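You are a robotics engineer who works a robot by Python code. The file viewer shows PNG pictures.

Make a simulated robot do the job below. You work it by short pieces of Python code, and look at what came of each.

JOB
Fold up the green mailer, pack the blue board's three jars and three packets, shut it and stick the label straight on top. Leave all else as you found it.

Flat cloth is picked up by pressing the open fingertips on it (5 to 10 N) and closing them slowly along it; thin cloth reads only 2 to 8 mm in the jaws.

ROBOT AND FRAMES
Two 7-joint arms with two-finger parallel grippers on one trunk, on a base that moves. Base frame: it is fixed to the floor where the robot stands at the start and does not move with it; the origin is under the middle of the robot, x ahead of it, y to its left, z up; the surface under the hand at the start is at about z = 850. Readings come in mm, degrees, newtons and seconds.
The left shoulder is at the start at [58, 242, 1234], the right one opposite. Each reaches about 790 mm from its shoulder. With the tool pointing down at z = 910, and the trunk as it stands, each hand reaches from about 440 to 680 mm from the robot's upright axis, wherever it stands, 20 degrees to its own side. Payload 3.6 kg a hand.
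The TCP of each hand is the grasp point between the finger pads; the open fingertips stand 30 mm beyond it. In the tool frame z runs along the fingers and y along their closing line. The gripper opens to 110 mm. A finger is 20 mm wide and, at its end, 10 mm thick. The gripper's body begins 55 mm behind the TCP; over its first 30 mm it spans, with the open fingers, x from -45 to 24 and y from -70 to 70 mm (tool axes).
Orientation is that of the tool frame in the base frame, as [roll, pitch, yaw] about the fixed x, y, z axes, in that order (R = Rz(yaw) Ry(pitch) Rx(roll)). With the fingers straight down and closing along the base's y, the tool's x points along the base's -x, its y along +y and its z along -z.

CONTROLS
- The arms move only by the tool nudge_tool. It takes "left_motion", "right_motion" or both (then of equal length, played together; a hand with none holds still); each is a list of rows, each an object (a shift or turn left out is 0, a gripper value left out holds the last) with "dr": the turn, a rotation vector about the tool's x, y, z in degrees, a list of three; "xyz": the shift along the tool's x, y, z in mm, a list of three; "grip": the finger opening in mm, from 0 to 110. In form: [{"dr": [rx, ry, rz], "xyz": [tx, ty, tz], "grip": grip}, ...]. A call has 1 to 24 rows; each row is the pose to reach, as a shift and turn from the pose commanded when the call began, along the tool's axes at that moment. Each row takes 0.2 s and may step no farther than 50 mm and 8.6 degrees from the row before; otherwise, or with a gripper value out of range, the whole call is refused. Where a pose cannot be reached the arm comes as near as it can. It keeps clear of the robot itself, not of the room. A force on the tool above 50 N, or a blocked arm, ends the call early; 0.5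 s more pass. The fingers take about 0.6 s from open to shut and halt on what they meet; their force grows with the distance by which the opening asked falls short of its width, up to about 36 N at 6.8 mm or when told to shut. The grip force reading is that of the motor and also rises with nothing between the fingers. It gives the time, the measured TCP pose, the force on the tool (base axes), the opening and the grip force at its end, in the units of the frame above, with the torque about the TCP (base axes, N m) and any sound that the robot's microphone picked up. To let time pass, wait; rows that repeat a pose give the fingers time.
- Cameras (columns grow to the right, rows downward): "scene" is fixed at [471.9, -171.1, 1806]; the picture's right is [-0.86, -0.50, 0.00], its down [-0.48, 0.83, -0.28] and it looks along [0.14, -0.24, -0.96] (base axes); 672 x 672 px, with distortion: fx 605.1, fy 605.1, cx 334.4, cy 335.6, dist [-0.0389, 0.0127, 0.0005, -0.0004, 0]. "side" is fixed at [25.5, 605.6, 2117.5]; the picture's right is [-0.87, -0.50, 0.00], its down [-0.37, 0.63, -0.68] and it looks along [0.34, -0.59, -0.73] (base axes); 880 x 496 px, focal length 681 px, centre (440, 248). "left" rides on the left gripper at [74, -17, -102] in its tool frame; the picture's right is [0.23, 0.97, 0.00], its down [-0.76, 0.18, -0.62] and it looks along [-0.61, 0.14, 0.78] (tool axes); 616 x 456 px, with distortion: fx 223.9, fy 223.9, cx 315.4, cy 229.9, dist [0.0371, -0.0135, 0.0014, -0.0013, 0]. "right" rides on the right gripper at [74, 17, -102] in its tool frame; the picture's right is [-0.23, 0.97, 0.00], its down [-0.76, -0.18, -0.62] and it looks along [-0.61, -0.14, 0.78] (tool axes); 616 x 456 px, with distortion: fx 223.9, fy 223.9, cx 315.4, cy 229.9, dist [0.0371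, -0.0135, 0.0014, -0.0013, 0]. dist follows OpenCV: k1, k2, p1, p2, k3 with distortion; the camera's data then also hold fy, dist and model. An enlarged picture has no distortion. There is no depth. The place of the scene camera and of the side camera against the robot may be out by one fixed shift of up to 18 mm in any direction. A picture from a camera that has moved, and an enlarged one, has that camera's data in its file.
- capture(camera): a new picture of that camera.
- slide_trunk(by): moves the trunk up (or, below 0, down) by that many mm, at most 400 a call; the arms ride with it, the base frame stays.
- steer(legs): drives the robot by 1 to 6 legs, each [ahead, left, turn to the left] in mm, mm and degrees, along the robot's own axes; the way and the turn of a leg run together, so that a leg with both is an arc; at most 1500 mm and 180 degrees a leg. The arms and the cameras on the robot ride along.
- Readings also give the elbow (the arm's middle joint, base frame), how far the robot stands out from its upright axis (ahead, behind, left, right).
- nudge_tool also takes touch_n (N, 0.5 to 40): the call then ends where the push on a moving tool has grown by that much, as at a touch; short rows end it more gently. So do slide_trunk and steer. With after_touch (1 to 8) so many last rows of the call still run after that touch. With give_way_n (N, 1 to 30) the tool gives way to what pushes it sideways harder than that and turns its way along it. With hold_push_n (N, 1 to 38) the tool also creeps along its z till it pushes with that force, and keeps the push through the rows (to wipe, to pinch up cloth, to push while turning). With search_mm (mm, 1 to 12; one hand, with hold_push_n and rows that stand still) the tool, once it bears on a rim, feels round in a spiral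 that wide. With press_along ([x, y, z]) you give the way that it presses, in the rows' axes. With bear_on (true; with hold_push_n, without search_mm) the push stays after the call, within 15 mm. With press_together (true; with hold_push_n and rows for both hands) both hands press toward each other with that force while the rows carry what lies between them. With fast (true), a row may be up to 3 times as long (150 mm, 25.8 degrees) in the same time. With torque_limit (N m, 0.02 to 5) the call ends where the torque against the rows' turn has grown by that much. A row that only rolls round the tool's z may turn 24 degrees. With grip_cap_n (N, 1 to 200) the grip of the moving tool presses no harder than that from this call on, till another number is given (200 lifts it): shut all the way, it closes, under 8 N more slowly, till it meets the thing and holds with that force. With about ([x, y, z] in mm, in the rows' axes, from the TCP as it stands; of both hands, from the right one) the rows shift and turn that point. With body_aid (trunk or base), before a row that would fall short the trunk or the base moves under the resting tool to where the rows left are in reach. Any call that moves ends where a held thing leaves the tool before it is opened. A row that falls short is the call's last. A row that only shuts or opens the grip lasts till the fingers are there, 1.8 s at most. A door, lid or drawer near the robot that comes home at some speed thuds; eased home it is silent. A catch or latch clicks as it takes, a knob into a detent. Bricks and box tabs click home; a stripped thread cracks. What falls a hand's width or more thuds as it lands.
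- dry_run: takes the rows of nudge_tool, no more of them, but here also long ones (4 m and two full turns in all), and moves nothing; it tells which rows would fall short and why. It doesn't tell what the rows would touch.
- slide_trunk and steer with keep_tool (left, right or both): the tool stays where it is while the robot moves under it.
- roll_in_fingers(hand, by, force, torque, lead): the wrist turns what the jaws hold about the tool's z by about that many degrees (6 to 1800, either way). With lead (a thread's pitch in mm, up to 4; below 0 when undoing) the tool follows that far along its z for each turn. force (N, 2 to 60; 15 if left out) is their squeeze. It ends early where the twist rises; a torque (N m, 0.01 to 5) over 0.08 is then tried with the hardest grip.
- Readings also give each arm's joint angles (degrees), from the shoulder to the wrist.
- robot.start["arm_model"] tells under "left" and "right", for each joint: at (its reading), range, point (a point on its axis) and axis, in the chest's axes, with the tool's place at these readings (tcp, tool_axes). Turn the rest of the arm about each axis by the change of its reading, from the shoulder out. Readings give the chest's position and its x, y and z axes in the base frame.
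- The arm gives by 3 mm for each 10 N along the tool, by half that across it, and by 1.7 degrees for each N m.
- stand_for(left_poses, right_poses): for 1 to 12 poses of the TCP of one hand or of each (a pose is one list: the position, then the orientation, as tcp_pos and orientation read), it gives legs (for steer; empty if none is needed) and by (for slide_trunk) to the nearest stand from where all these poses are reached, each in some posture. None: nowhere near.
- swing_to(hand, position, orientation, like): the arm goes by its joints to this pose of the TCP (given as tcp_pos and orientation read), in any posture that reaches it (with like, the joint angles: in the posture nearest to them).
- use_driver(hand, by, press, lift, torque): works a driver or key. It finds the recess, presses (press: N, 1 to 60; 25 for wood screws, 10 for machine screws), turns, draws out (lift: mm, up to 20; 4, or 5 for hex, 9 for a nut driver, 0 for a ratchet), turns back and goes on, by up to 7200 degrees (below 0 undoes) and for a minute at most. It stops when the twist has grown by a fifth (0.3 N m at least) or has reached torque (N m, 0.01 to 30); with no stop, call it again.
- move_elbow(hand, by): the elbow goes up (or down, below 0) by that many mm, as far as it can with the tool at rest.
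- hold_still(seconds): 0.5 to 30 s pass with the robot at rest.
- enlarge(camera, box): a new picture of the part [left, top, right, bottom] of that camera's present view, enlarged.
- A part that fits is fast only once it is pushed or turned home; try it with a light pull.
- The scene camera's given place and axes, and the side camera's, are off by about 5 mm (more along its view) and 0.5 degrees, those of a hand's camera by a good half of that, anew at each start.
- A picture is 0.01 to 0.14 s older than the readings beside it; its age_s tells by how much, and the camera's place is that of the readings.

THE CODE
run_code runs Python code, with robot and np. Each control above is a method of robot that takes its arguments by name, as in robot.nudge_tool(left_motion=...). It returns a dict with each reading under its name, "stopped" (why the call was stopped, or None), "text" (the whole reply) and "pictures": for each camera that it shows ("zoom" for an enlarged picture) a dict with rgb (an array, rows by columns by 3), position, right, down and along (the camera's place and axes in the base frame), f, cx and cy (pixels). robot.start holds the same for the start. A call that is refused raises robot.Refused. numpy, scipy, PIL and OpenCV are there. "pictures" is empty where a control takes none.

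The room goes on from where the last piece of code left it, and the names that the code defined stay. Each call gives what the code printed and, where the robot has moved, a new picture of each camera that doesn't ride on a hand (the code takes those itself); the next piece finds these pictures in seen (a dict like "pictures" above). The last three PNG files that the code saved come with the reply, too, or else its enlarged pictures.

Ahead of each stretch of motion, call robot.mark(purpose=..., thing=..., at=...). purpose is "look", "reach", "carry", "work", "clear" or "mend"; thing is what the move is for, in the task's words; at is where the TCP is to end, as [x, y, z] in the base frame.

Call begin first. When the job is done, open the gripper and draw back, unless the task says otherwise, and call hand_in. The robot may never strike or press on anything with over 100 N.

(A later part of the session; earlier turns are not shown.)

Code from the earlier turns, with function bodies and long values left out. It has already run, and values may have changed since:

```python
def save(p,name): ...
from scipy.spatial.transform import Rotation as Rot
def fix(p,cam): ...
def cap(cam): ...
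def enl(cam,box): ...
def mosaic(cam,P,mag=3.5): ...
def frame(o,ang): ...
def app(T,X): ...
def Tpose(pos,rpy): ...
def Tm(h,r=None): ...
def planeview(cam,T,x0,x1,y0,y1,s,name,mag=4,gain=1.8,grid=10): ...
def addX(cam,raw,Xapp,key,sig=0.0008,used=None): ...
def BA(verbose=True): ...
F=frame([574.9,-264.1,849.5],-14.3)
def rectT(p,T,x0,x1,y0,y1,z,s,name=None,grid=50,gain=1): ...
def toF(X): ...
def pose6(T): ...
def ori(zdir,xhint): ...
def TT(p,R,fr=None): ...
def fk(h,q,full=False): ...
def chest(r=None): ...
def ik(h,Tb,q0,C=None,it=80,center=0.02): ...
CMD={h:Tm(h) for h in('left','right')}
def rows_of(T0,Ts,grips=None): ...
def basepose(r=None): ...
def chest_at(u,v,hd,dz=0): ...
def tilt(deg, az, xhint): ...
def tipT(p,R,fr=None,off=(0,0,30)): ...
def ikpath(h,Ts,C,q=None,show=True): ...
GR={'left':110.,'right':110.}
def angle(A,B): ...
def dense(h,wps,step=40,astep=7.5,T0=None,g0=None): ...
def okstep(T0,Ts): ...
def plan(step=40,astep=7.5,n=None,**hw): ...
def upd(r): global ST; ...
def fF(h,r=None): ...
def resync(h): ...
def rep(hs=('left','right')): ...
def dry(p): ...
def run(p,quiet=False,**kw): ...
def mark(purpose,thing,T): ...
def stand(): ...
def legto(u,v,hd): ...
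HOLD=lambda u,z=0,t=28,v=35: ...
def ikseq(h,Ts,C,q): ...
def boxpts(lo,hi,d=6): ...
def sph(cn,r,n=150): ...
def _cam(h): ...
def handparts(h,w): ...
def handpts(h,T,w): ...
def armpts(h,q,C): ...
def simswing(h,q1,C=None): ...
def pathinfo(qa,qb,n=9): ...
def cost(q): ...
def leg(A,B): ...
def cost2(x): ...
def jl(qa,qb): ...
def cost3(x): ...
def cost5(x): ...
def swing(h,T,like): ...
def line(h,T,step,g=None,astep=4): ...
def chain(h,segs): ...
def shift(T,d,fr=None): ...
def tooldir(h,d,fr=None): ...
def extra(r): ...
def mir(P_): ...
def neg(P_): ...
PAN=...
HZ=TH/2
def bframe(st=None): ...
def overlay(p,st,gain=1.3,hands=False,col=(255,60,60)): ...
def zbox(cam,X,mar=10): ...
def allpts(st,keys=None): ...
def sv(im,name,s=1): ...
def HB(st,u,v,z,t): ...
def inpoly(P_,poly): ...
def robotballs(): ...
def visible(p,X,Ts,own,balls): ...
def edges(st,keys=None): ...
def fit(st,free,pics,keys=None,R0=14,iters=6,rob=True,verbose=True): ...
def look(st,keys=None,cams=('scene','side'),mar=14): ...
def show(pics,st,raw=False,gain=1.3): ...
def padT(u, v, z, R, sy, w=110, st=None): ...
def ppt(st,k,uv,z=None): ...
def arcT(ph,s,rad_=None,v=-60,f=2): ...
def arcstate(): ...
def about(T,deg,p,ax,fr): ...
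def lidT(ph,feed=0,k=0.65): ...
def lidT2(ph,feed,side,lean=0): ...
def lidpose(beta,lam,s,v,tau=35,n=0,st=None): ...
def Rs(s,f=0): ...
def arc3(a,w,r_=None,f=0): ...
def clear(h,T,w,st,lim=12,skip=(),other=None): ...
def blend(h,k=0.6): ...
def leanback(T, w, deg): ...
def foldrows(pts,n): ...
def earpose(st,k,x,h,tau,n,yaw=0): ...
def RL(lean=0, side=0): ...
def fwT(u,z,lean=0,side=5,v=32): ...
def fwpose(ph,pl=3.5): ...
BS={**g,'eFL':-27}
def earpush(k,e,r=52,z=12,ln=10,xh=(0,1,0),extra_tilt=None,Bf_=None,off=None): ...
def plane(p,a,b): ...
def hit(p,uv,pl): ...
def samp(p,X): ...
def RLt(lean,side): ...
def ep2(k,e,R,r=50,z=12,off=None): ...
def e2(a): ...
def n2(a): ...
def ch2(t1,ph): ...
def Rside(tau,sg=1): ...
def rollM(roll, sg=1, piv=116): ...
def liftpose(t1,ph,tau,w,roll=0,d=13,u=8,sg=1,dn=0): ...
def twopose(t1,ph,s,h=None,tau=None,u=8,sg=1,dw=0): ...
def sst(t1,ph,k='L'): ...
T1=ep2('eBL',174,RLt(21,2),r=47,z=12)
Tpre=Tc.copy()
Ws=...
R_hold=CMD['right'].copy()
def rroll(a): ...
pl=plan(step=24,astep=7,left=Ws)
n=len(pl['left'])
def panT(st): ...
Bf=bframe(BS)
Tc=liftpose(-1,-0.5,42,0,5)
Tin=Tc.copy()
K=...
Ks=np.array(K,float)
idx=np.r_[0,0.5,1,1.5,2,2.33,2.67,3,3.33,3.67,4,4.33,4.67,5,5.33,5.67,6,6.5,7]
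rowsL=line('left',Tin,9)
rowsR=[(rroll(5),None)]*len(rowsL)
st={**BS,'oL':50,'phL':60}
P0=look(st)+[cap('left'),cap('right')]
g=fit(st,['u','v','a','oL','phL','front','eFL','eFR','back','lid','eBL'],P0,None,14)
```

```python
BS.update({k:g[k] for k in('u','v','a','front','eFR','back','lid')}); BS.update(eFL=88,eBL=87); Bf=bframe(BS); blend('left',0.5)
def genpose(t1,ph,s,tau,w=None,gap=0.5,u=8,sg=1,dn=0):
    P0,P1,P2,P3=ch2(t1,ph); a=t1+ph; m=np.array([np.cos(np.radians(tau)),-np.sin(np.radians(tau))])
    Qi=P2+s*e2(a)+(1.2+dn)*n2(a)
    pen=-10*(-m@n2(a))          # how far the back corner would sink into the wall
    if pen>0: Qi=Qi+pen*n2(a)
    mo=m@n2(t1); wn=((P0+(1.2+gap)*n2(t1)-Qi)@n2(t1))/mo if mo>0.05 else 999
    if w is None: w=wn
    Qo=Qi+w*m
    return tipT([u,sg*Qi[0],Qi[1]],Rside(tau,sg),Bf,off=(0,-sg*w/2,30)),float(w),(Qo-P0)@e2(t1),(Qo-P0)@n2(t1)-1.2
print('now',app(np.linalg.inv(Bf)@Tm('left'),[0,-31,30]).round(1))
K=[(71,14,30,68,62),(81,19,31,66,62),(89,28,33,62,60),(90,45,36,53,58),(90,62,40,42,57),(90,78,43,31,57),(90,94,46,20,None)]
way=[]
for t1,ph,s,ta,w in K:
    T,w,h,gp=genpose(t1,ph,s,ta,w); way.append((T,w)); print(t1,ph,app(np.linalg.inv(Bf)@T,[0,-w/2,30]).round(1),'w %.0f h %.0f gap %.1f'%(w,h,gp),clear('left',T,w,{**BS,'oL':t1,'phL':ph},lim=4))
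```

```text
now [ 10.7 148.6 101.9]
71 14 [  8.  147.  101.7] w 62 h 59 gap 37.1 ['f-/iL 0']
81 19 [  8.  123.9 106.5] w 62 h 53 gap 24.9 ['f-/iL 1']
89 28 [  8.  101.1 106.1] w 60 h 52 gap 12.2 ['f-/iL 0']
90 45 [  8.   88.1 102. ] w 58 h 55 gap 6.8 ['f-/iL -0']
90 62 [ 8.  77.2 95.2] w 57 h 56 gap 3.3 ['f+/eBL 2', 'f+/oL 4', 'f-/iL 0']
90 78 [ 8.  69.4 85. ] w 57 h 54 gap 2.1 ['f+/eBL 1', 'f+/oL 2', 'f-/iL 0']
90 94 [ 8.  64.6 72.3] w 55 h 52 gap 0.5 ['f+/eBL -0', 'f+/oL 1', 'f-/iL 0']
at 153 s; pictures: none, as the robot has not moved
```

```python
mark('work','mailer left inner wall',way[-1][0]); r=run(plan(step=8,astep=3.2,left=way[1:])); rep(['right'])
st={**BS,'oL':90,'phL':92}
P0=look(st)+[cap('left'),cap('right')]
g=fit(st,['u','v','a','oL','phL','front','eFR','back','lid'],P0,None,12)
show([P0[1],P0[2],P0[3]],g,raw=True)
```

```text
L tip [-201.3   91.4   61.4] z [0.01, -0.34, -0.94] x [-1.0, -0.03, -0.0] F [0.6 3.  4.3] w 56.1 g 0.4 err [ 0.3 -1.  -1.4] 0.2deg q [ 79  36 -89 104 104 -78  89] elb [-340.  420.  304.]
R tip [-175.7 -105.9    3.4] z [0.0, -0.0, -1.0] x [-1.0, 0.07, -0.0] F [ 0.5 -2.1 17.3] w 2.3 g 36.2 err [ 1.4 -0.9  6.1] 0.4deg q [  70   31  -84   95   99 -102  103] elb [-312. -355.  261.]
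fit {'u': -207.2, 'v': 3.0, 'a': 1.3, 'oL': 93.2, 'phL': 91.8, 'front': 85.4, 'eFR': -36.7, 'back': 88.0, 'lid': -24.1} n 790 inl 0.81
at 158 s; pictures: scene, side, a.png, b.png, c.png
```

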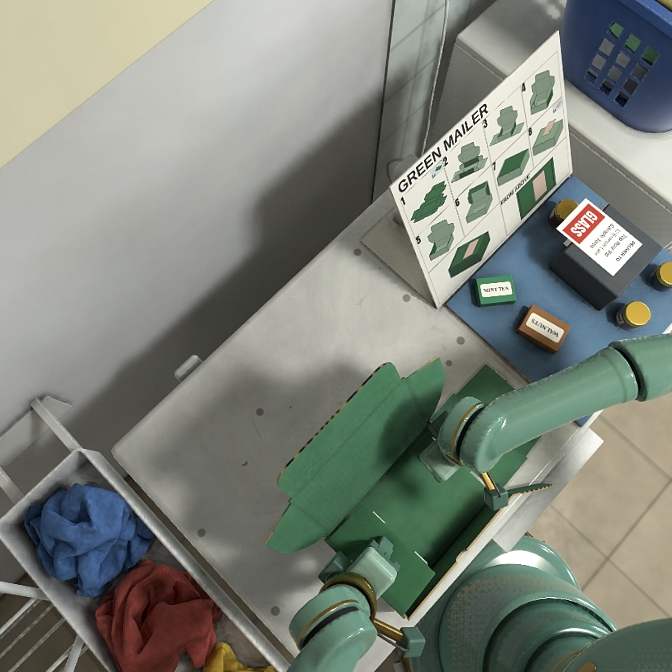

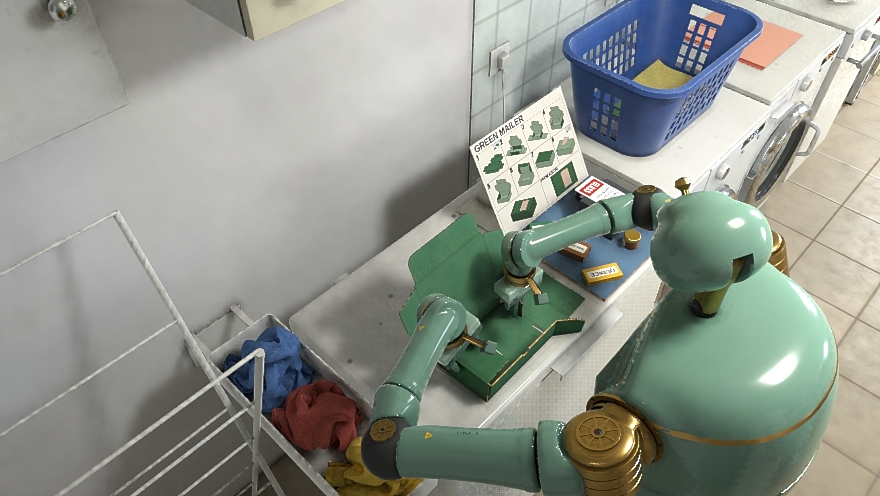

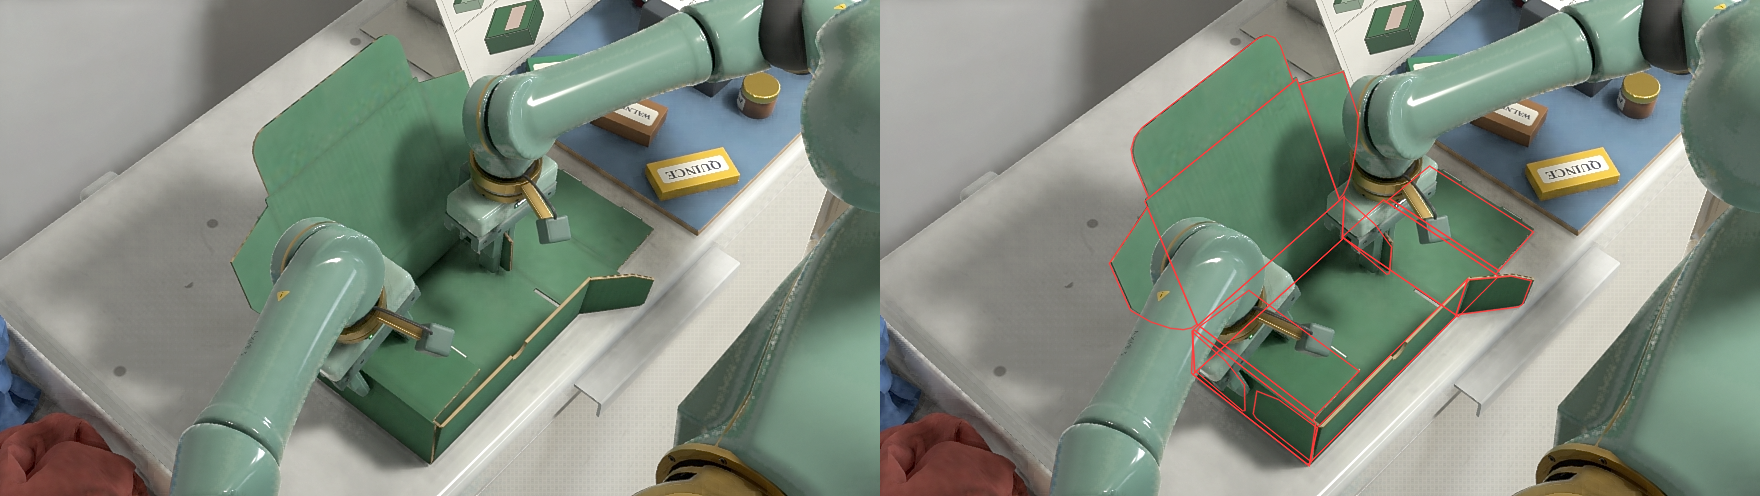

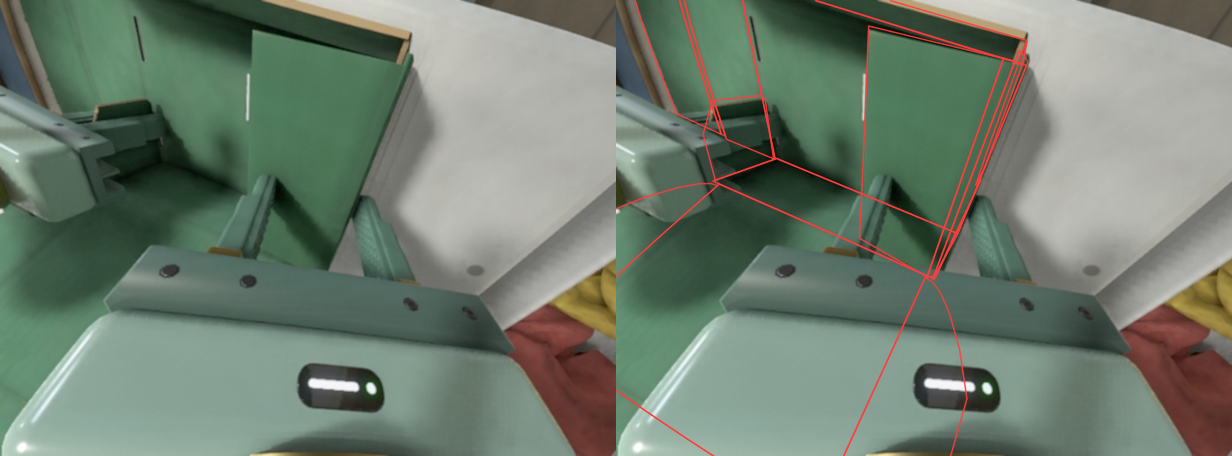

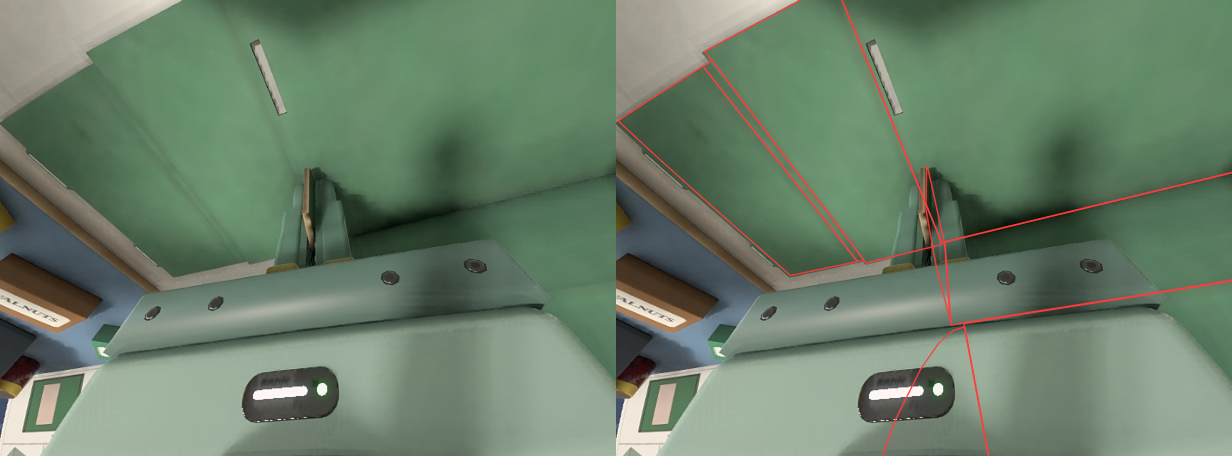

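```python
save(enl('left',[340,0,460,100]),'a.png')
save(zbox('side',app(Bf,np.array([[-85,125,0],[-85,40,75],[-40,125,75],[-85,125,75]])),6),'b.png')
save(zbox('scene',app(Bf,np.array([[-85,125,0],[-85,40,75],[85,125,75],[85,40,75],[-85,125,75]])),6),'c.png')
```

```text
at 158 s; pictures: a.png, b.png, c.png
```

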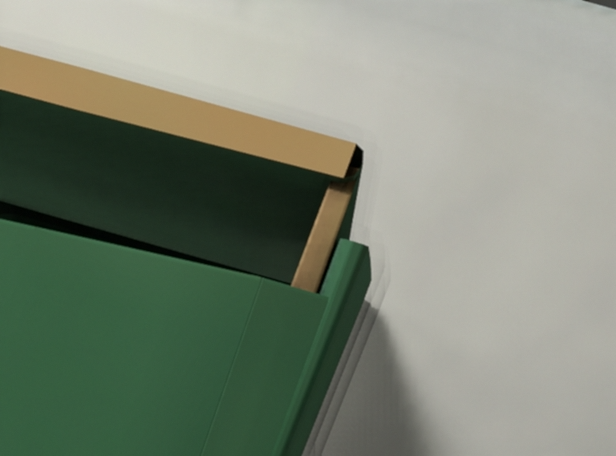

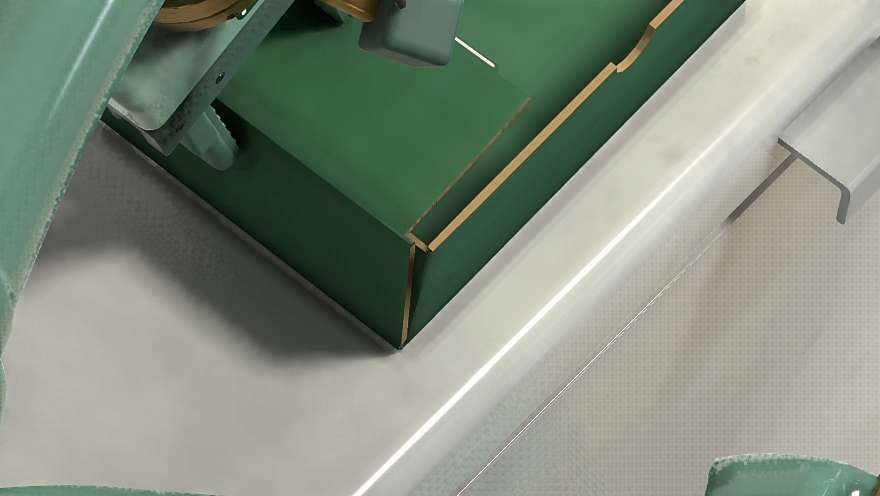

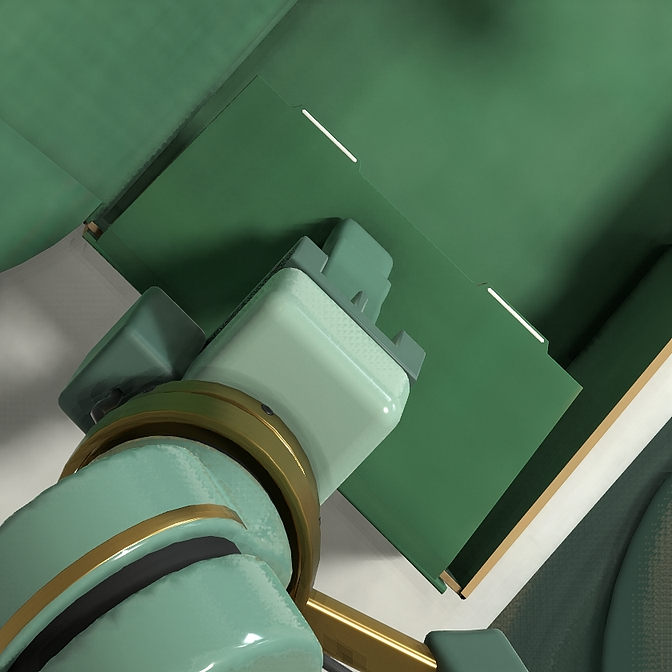

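```python
BS.update(u=-207.2,v=1.9,a=1.4,front=85.4,back=88); Bf=bframe(BS)
def ch2(t1,ph):
    P0=np.array([115,1.2]);P1=P0+69*e2(t1);P2=P1+6*e2(t1+min(ph,90));return P0,P1,P2,P2+66*e2(t1+ph)
print('now',app(np.linalg.inv(Bf)@Tm('left'),[0,-28,30]).round(1),app(np.linalg.inv(Bf)@Tm('left'),[0,28,30]).round(1))
K=[(90,97,45,14),(90,105,45,8),(90,114,45,3),(90,124,45,0),(90,134,45,0),(90,144,45,0),(90,153,45,0),(90,161,45,0),(90,168,45,0),(90,174,45.5,0),(90,178,46,0),(90,181,47,0)]
way=[]
for t1,ph,s,ta in K:
    T,w,h,gp=genpose(t1,ph,s,ta,None,gap=0.3,u=5); way.append((T,w)); print(t1,ph,app(np.linalg.inv(Bf)@T,[0,-w/2,30]).round(1),'w %.1f h %.0f'%(w,h))
rows=[]
prev=(CMD['left'],GR['left'])
rows=chain('left',[(T,4.5,w) for T,w in way]); print(len(rows))
mark('work','mailer left inner wall',way[-1][0]); r=run({'left':rows},grip_cap_n=20); rep(['right']); print(r['text'][-600:])
save(cap('left'),'a.png')
save(zbox('side',app(Bf,np.array([[-85,125,0],[-85,40,75],[85,125,75],[-85,125,75]])),6),'b.png')
save(zbox('scene',app(Bf,np.array([[-85,125,0],[-85,40,75],[85,125,75],[85,40,75],[-85,125,75]])),6),'c.png')
```

```text
now [ 8.1 63.  70.9] [  7.9 115.7  51.9]
90 97 [ 5.  64.2 65.9] w 53.9 h 52
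90 105 [ 5.  65.2 59.7] w 51.8 h 51
90 114 [ 5.  67.4 53. ] w 49.2 h 49
90 124 [ 5. 71. 46.] w 45.5 h 45
90 134 [ 5.  75.8 39.8] w 40.7 h 39
90 144 [ 5.  81.6 34.5] w 34.9 h 33
90 153 [ 5.  87.5 30.6] w 29.0 h 29
90 161 [ 5.  93.2 28. ] w 23.3 h 27
90 168 [ 5.  98.5 26.4] w 18.0 h 25
90 174 [  5.  103.1  25.1] w 13.4 h 24
90 178 [  5.  106.2  24.3] w 10.3 h 23
90 181 [  5.  108.6  23.2] w 7.9 h 22
19
L tip [-202.4  109.2   31.8] z [0.0, -0.02, -1.0] x [-1.0, -0.02, -0.0] F [ 0.9 -6.7 18.6] w 20.5 g 19.3 err [ 2.5 -4.8  8.6] 1.1deg q [ 84  26 -99  99 104 -91 102] elb [-315.  374.  322.]
R tip [-175.7 -106.3    3.4] z [0.01, -0.0, -1.0] x [-1.0, 0.07, -0.01] F [ 4.8  1.  15.9] w 2.3 g 35.9 err [ 1.3 -1.3  6.1] 0.7deg q [  70   30  -84   95   99 -102  103] elb [-312. -355.  261.]
, -323.6, 882.9]
right_orientation: [-179.9, 0.3, 161.7]
right_contact_force: [4.9, -0.2, 15.9]
right_torque: [-0.02, 0.54, -0.03]
right_width: 2.3
right_gripper_force: 35.9
right_joint angles: [70.2, 30.4, -84.2, 95.1, 98.7, -102.2, 102.6]
right_elbow: [185.3, -531.4, 1110.2]
left joints allow a turn about the tool's z of: [280.0, -70.0]
trunk travel left (down, up): [-348.0, 415.0]
robot x, y, heading: [-46.0, -97.5, -12.2]
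stands out: [515.0, 320.0, 417.0, 441.0]
chest position: [-9.8, -107.3, 1234.6]
chest axes: [[0.9722, -0.2088, -0.1065], [0.21, 0.9777, 0.0005], [0.104, -0.0228, 0.9943]]
at 162 s; pictures: scene, side, a.png, b.png, c.png
```

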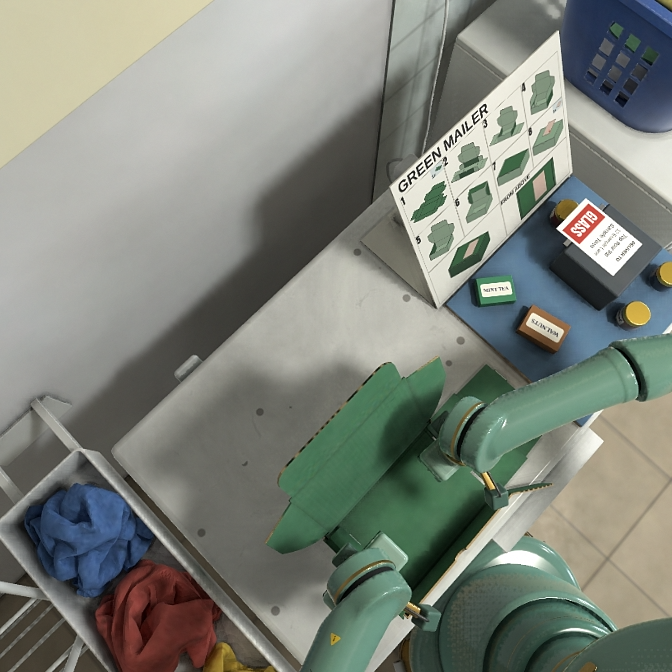

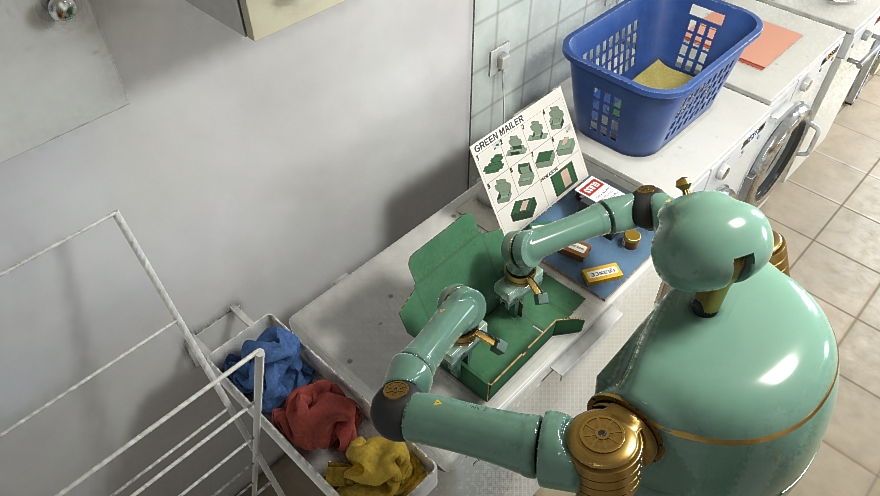

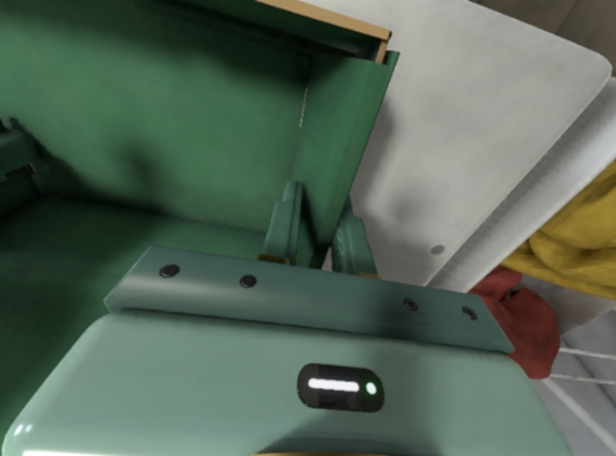

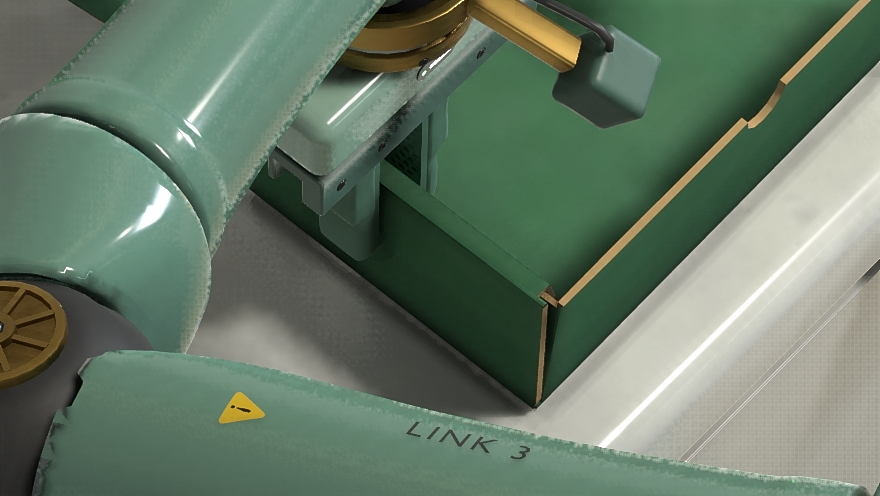

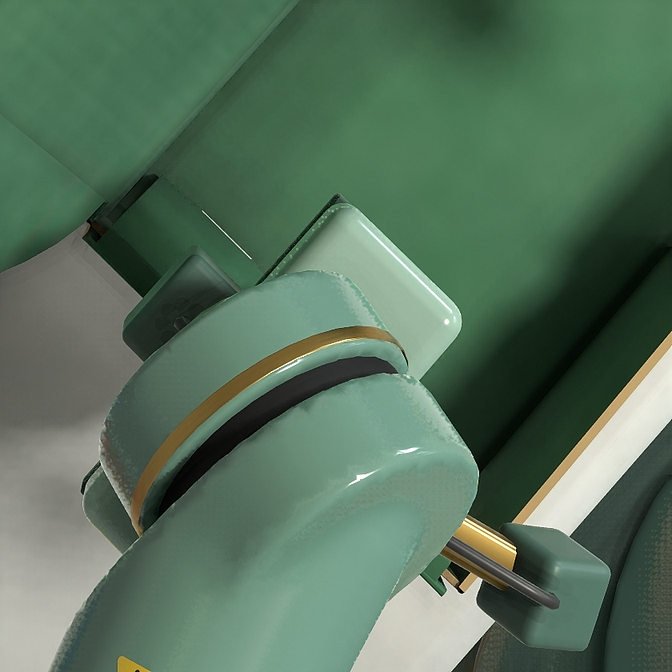

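```python
T=shift(CMD['left'],[0,0,11],Bf)
mark('work','mailer left inner wall',T); r=run({'left':line('left',T,3,g=6)+[(T,6)]*2},grip_cap_n=28); rep(['right'])
save(cap('left'),'a.png')
save(zbox('side',app(Bf,np.array([[-85,125,0],[-85,40,75],[85,125,75],[-85,125,75]])),6),'b.png')
save(zbox('scene',app(Bf,np.array([[-85,125,0],[-85,40,75],[85,125,75],[85,40,75],[-85,125,75]])),6),'c.png')
```

```text
>> left_mean force: [-0.85, -7.5, -1.1] ; right_mean force: [0.21, 1.21, 16.74]
L tip [-205.5  110.5   35. ] z [0.01, -0.02, -1.0] x [-1.0, -0.03, -0.01] F [ 1.6 -7.3 -2.7] w 18.8 g 22.7 err [-0.7 -3.5  0.8] 1.2deg q [ 85  27 -99 100 104 -92 102] elb [-311.  378.  321.]
R tip [-176.1 -104.1    2.6] z [0.0, 0.01, -1.0] x [-1.0, 0.06, 0.0] F [-1.5  1.3 18.4] w 2.3 g 36.4 err [1.1 0.6 5.3] 0.8deg q [  70   31  -84   96   99 -102  102] elb [-313. -358.  262.]
at 163 s; pictures: scene, side, a.png, b.png, c.png
```

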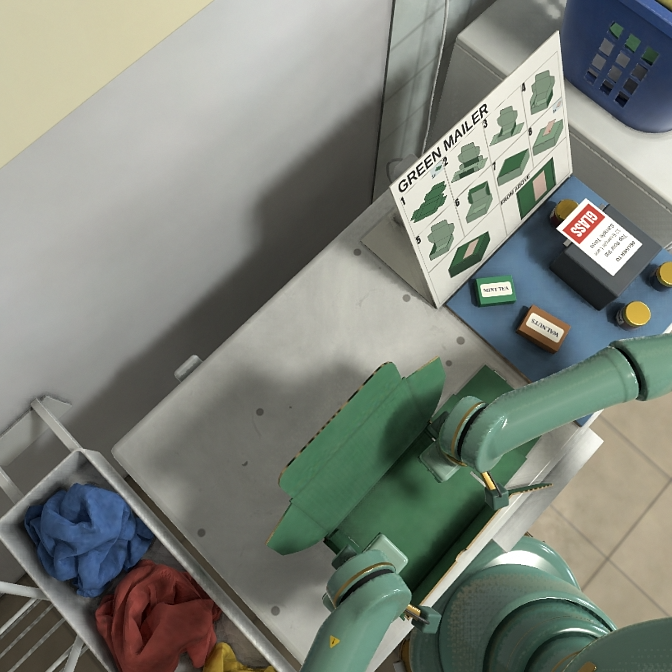

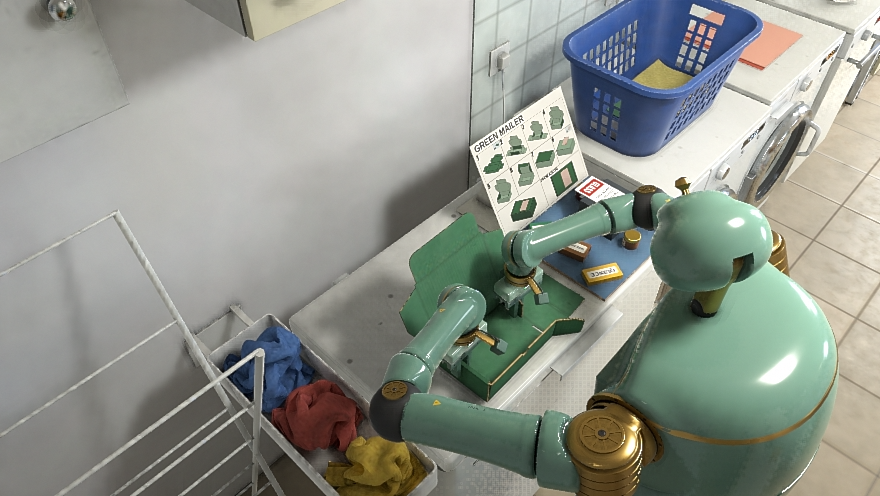

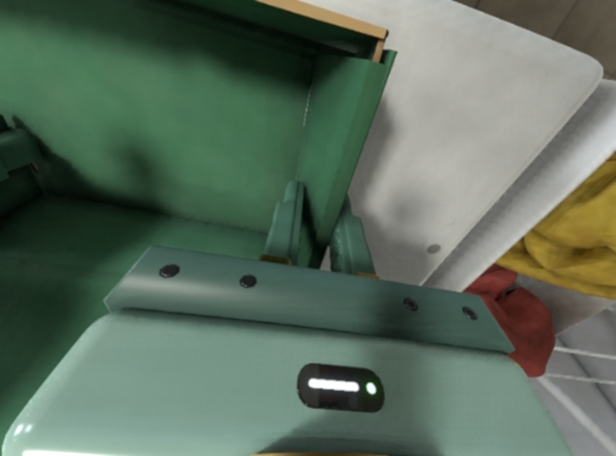

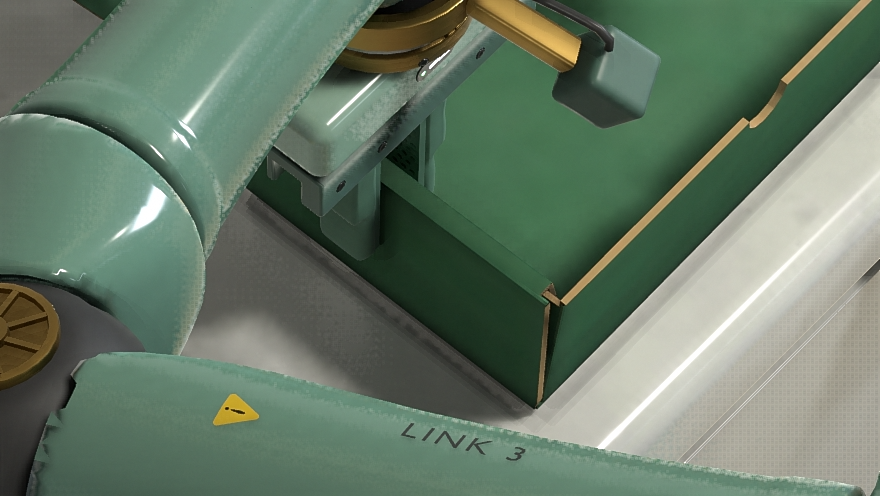

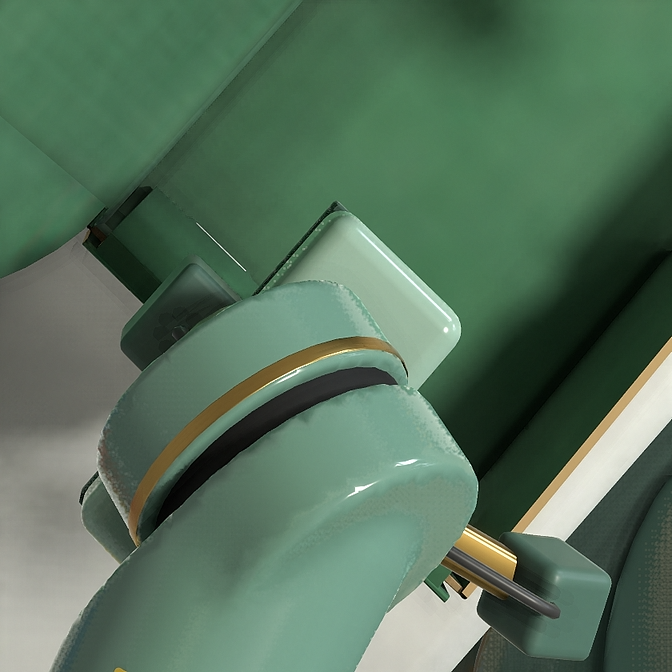

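```python
st={**BS,'oL':90,'phL':165}
g=fit(st,['u','v','a','roll','front'],look(st)+[cap('left'),cap('right')],['base','front','back','oR','iR','oL','eFR'],5)
BS.update(u=g['u'],v=g['v'],a=g['a']); Bf=bframe(BS)
print('tips',app(np.linalg.inv(Bf)@Tm('left'),[0,-9.4,30]).round(1),app(np.linalg.inv(Bf)@Tm('left'),[0,9.4,30]).round(1))
def pinch(w,z,tau=-2,vo=116.3,u=4,sg=1): return tipT([u,sg*vo,z],Rside(tau,sg),Bf,off=(0,sg*w/2,30))
way=[(pinch(25,31,-1,117),4,25),(pinch(29,20,-2,117),5,29),(pinch(32,11,-2,117),4,32)]
rows=chain('left',way); 
mark('mend','mailer left inner wall',way[-1][0]); r=run({'left':rows},grip_cap_n=200)
save(cap('left'),'a.png')
```

```text
fit {'u': -207.6, 'v': 1.1, 'a': 1.3, 'roll': -0.0, 'front': 86.9} n 397 inl 0.90
tips [ 4.6 99.9 35.2] [  4.5 118.7  34.8]
L tip [-206.8  104.9   11.5] z [0.01, 0.03, -1.0] x [-1.0, -0.03, -0.01] F [-0.6 12.4 10.5] w 31.7 g 7.0 err [-1.1  2.8  1.1] 0.5deg q [  83   23 -101   97  103  -92  104] elb [-306.  352.  311.]
at 165 s; pictures: scene, side, a.png
```

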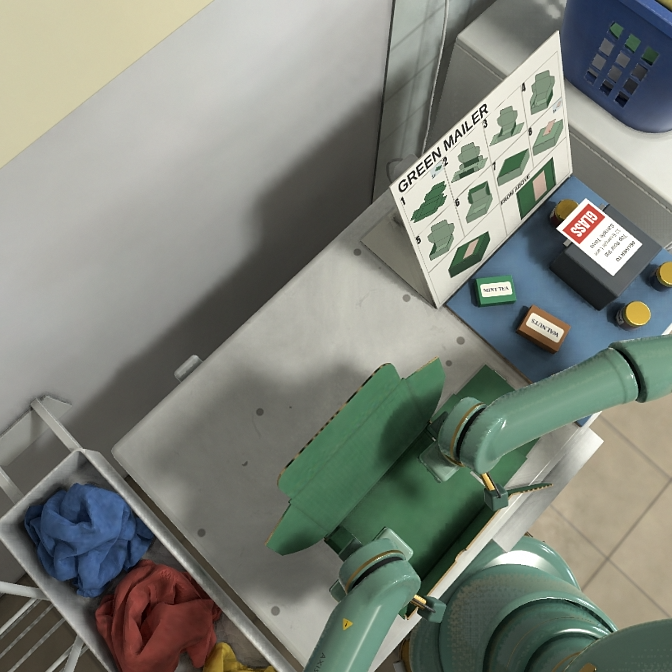

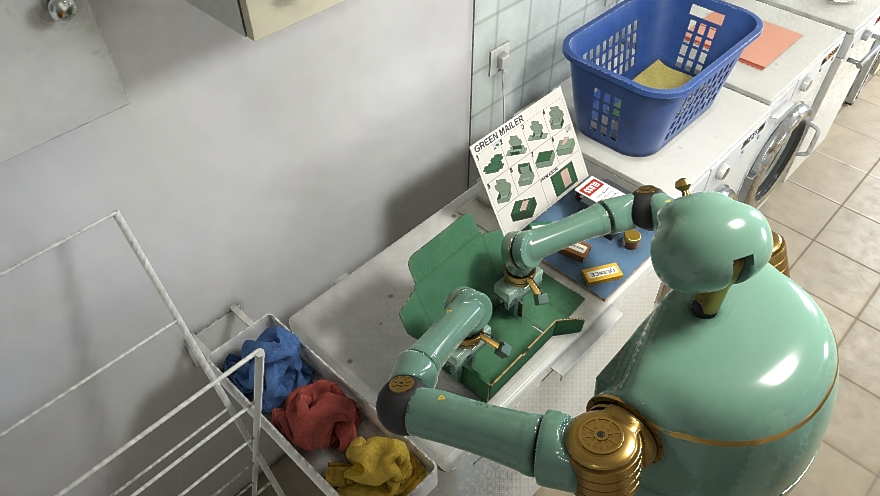

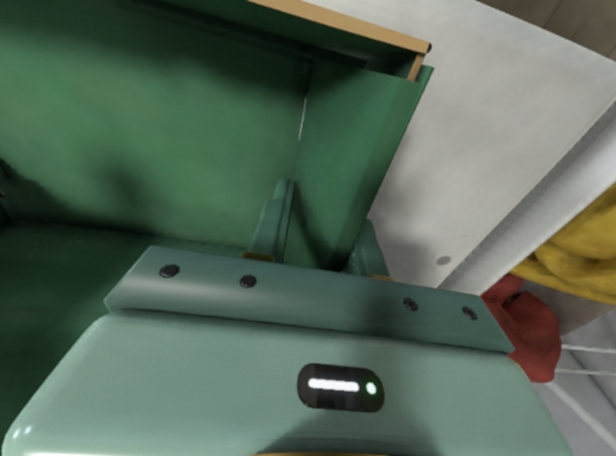

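```python
rows=[(pinch(w,z,-2,vo),w) for w,z,vo in[(30,12.5,118.8),(26,13,119),(22,13,118.5),(18,13,117.5),(14,13,117),(10,13,117),(6,13,117),(2,13,115.5),(2,13,115.5),(2,13,115.5)]]
mark('work','mailer left inner wall',rows[-1][0]); r=run({'left':rows}); rep(['right'])
save(cap('left'),'a.png')
save(zbox('side',app(Bf,np.array([[-85,125,0],[-85,40,75],[85,125,75],[-85,125,75]])),6),'b.png')
save(zbox('scene',app(Bf,np.array([[-85,125,0],[-85,40,75],[85,125,75],[85,40,75],[-85,125,75]])),6),'c.png')
```

```text
>> left_mean force: [0.16, 1.23, 4.02] ; right_mean force: [-1.07, -3.61, 19.18]
L tip [-205.1  114.8   14.3] z [0.0, 0.02, -1.0] x [-1.0, -0.03, -0.0] F [-0.1  1.7  3.8] w 8.7 g 26.6 err [ 1.  -0.3  1.4] 1.2deg q [  83   25 -101   98  102  -91  102] elb [-309.  370.  311.]
R tip [-176.3 -106.3    3.2] z [0.0, -0.01, -1.0] x [-1.0, 0.07, -0.0] F [-0.6 -3.9 20.1] w 2.3 g 36.1 err [ 0.8 -1.1  5.9] 0.5deg q [  70   31  -84   95   99 -102  103] elb [-315. -357.  258.]
at 167 s; pictures: scene, side, a.png, b.png, c.png
```

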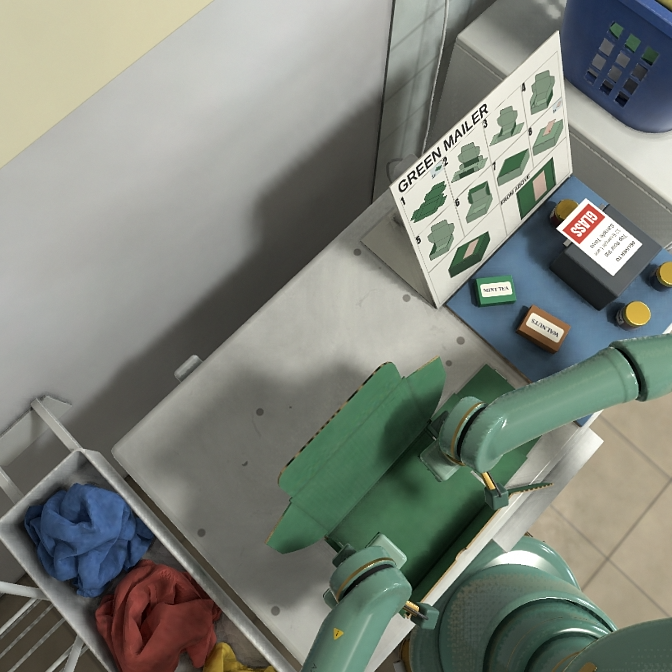

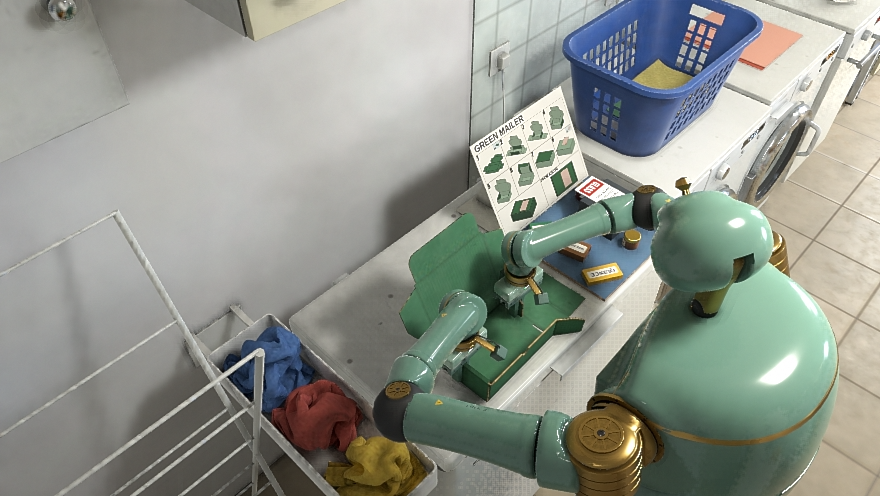

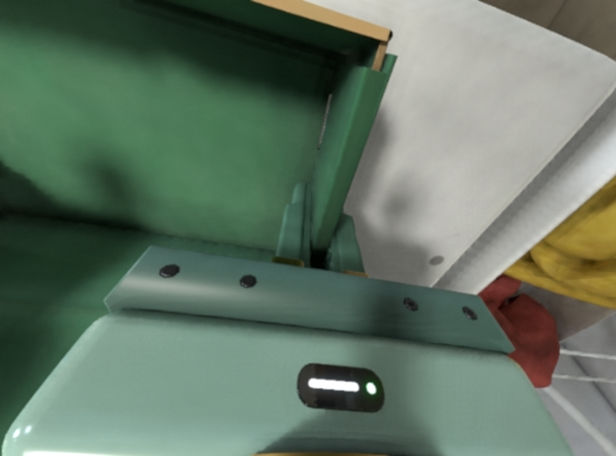

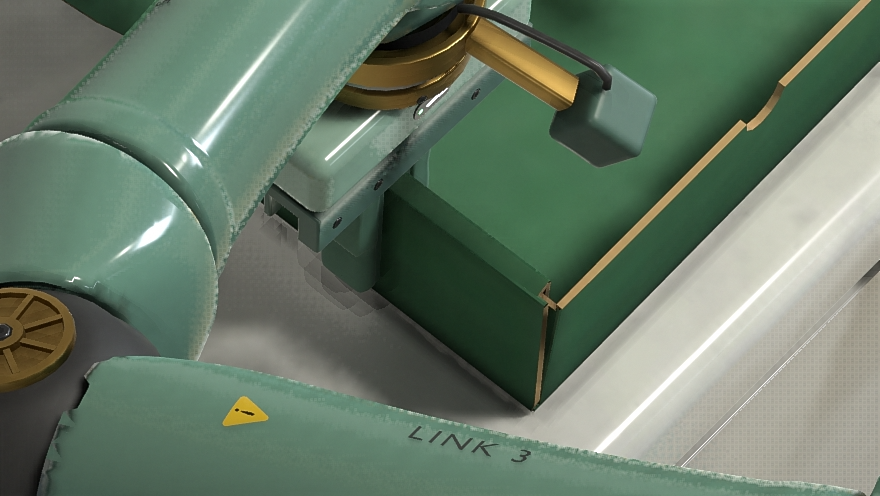

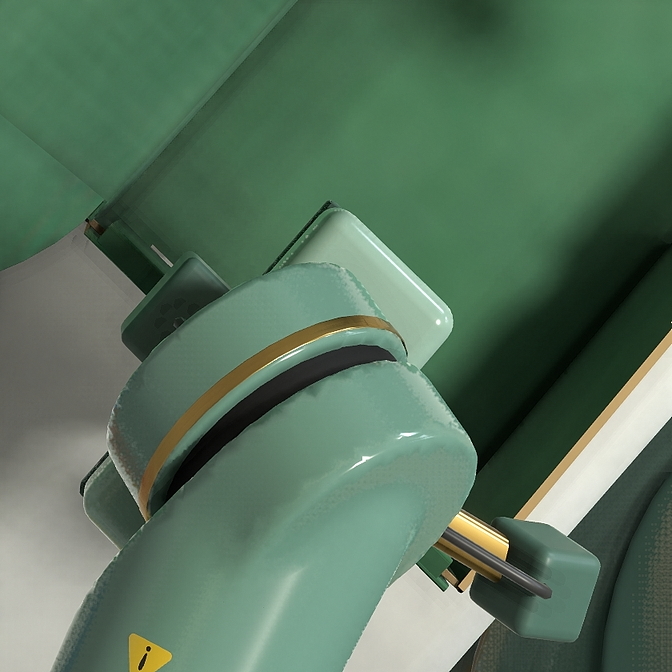

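```python
T=pinch(2,3.5,-1,115.2)
mark('work','mailer left inner wall',T); r=run({'left':line('left',T,1.6)+[(T,None)]*2},grip_cap_n=11); rep(['right'])
save(cap('left'),'a.png')
save(zbox('side',app(Bf,np.array([[-85,125,0],[-85,40,75],[85,125,75],[-85,125,75]])),6),'b.png')
```

```text
>> left_mean force: [-0.51, 1.67, 19.05] ; right_mean force: [0.85, -3.74, 18.23] ; heard: click, click
L tip [-206.4  114.7   10.2] z [0.0, 0.01, -1.0] x [-1.0, -0.03, -0.0] F [-0.6  2.2 18.9] w 9.5 g 13.0 err [-0.3 -0.5  6.7] 0.4deg q [  83   25 -101   97  102  -91  101] elb [-310.  366.  310.]
R tip [-176.2 -106.3    3.2] z [0.0, -0.01, -1.0] x [-1.0, 0.07, -0.01] F [ 1.8 -3.4 18.5] w 2.3 g 36.2 err [ 0.8 -1.1  5.9] 0.6deg q [  70   30  -84   95   99 -102  102] elb [-315. -360.  261.]
at 169 s; pictures: scene, side, a.png, b.png
```

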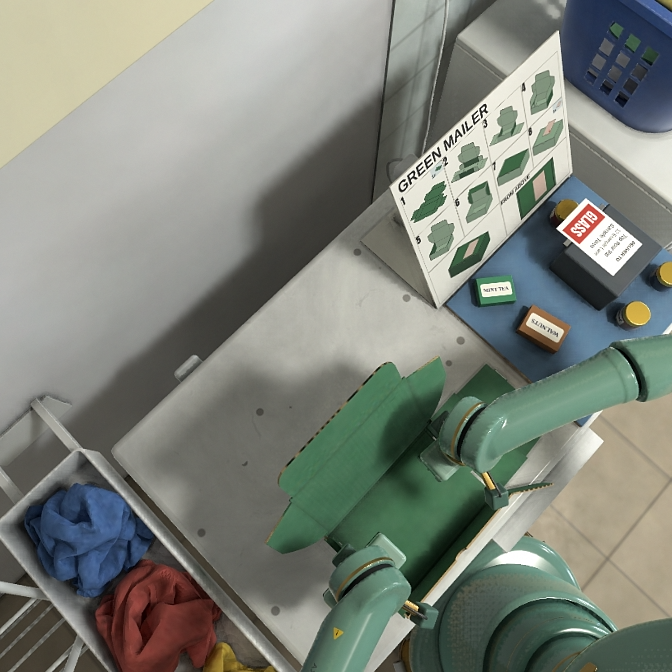

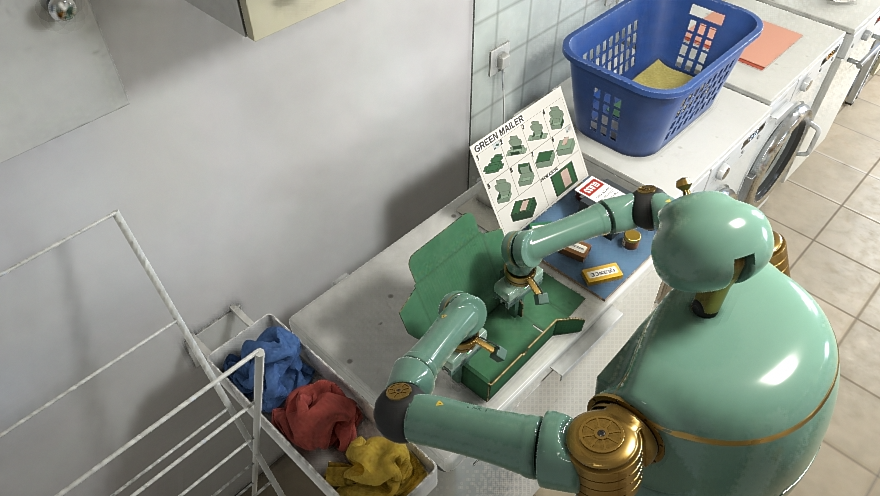

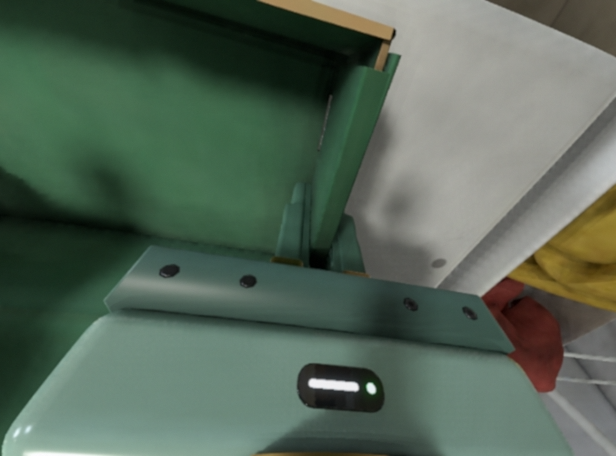

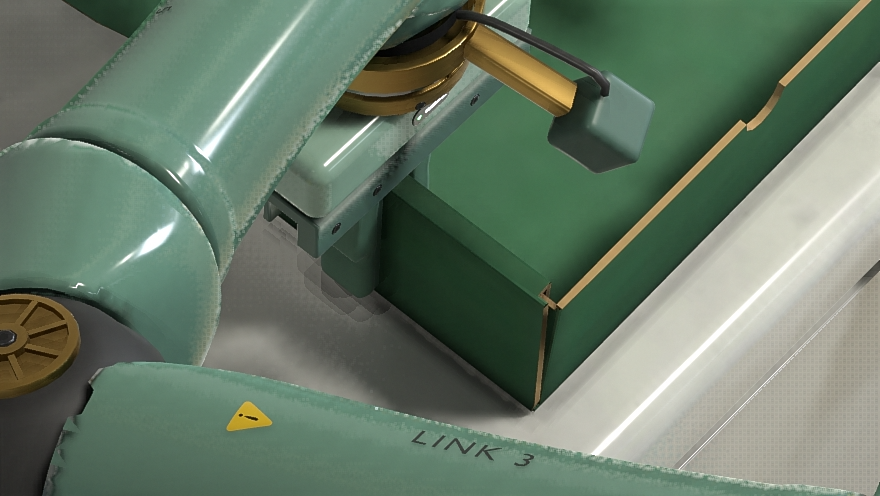

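```python
BS.update(oL=90,phL=180,eFL=90,eBL=90)
save(enl('left',[310,10,430,110]),'a.png')
save(zbox('side',app(Bf,np.array([[-85,125,45],[-85,95,80],[-55,125,80],[-55,95,80]])),2),'b.png')
save(zbox('scene',app(Bf,np.array([[40,125,45],[85,95,80],[85,125,80],[40,80,0]])),2),'c.png')
g=fit(BS,['u','v','a','front','back','lid','eFR'],look(BS)+[cap('left'),cap('right')],['base','front','back','oR','iR','oL','eFR','lid','fL','fR','tuck'],5)
```

```text
fit {'u': -207.4, 'v': 1.1, 'a': 1.3, 'front': 86.8, 'back': 87.9, 'lid': -23.9, 'eFR': -37.5} n 507 inl 0.89
at 169 s; pictures: a.png, b.png, c.png
```

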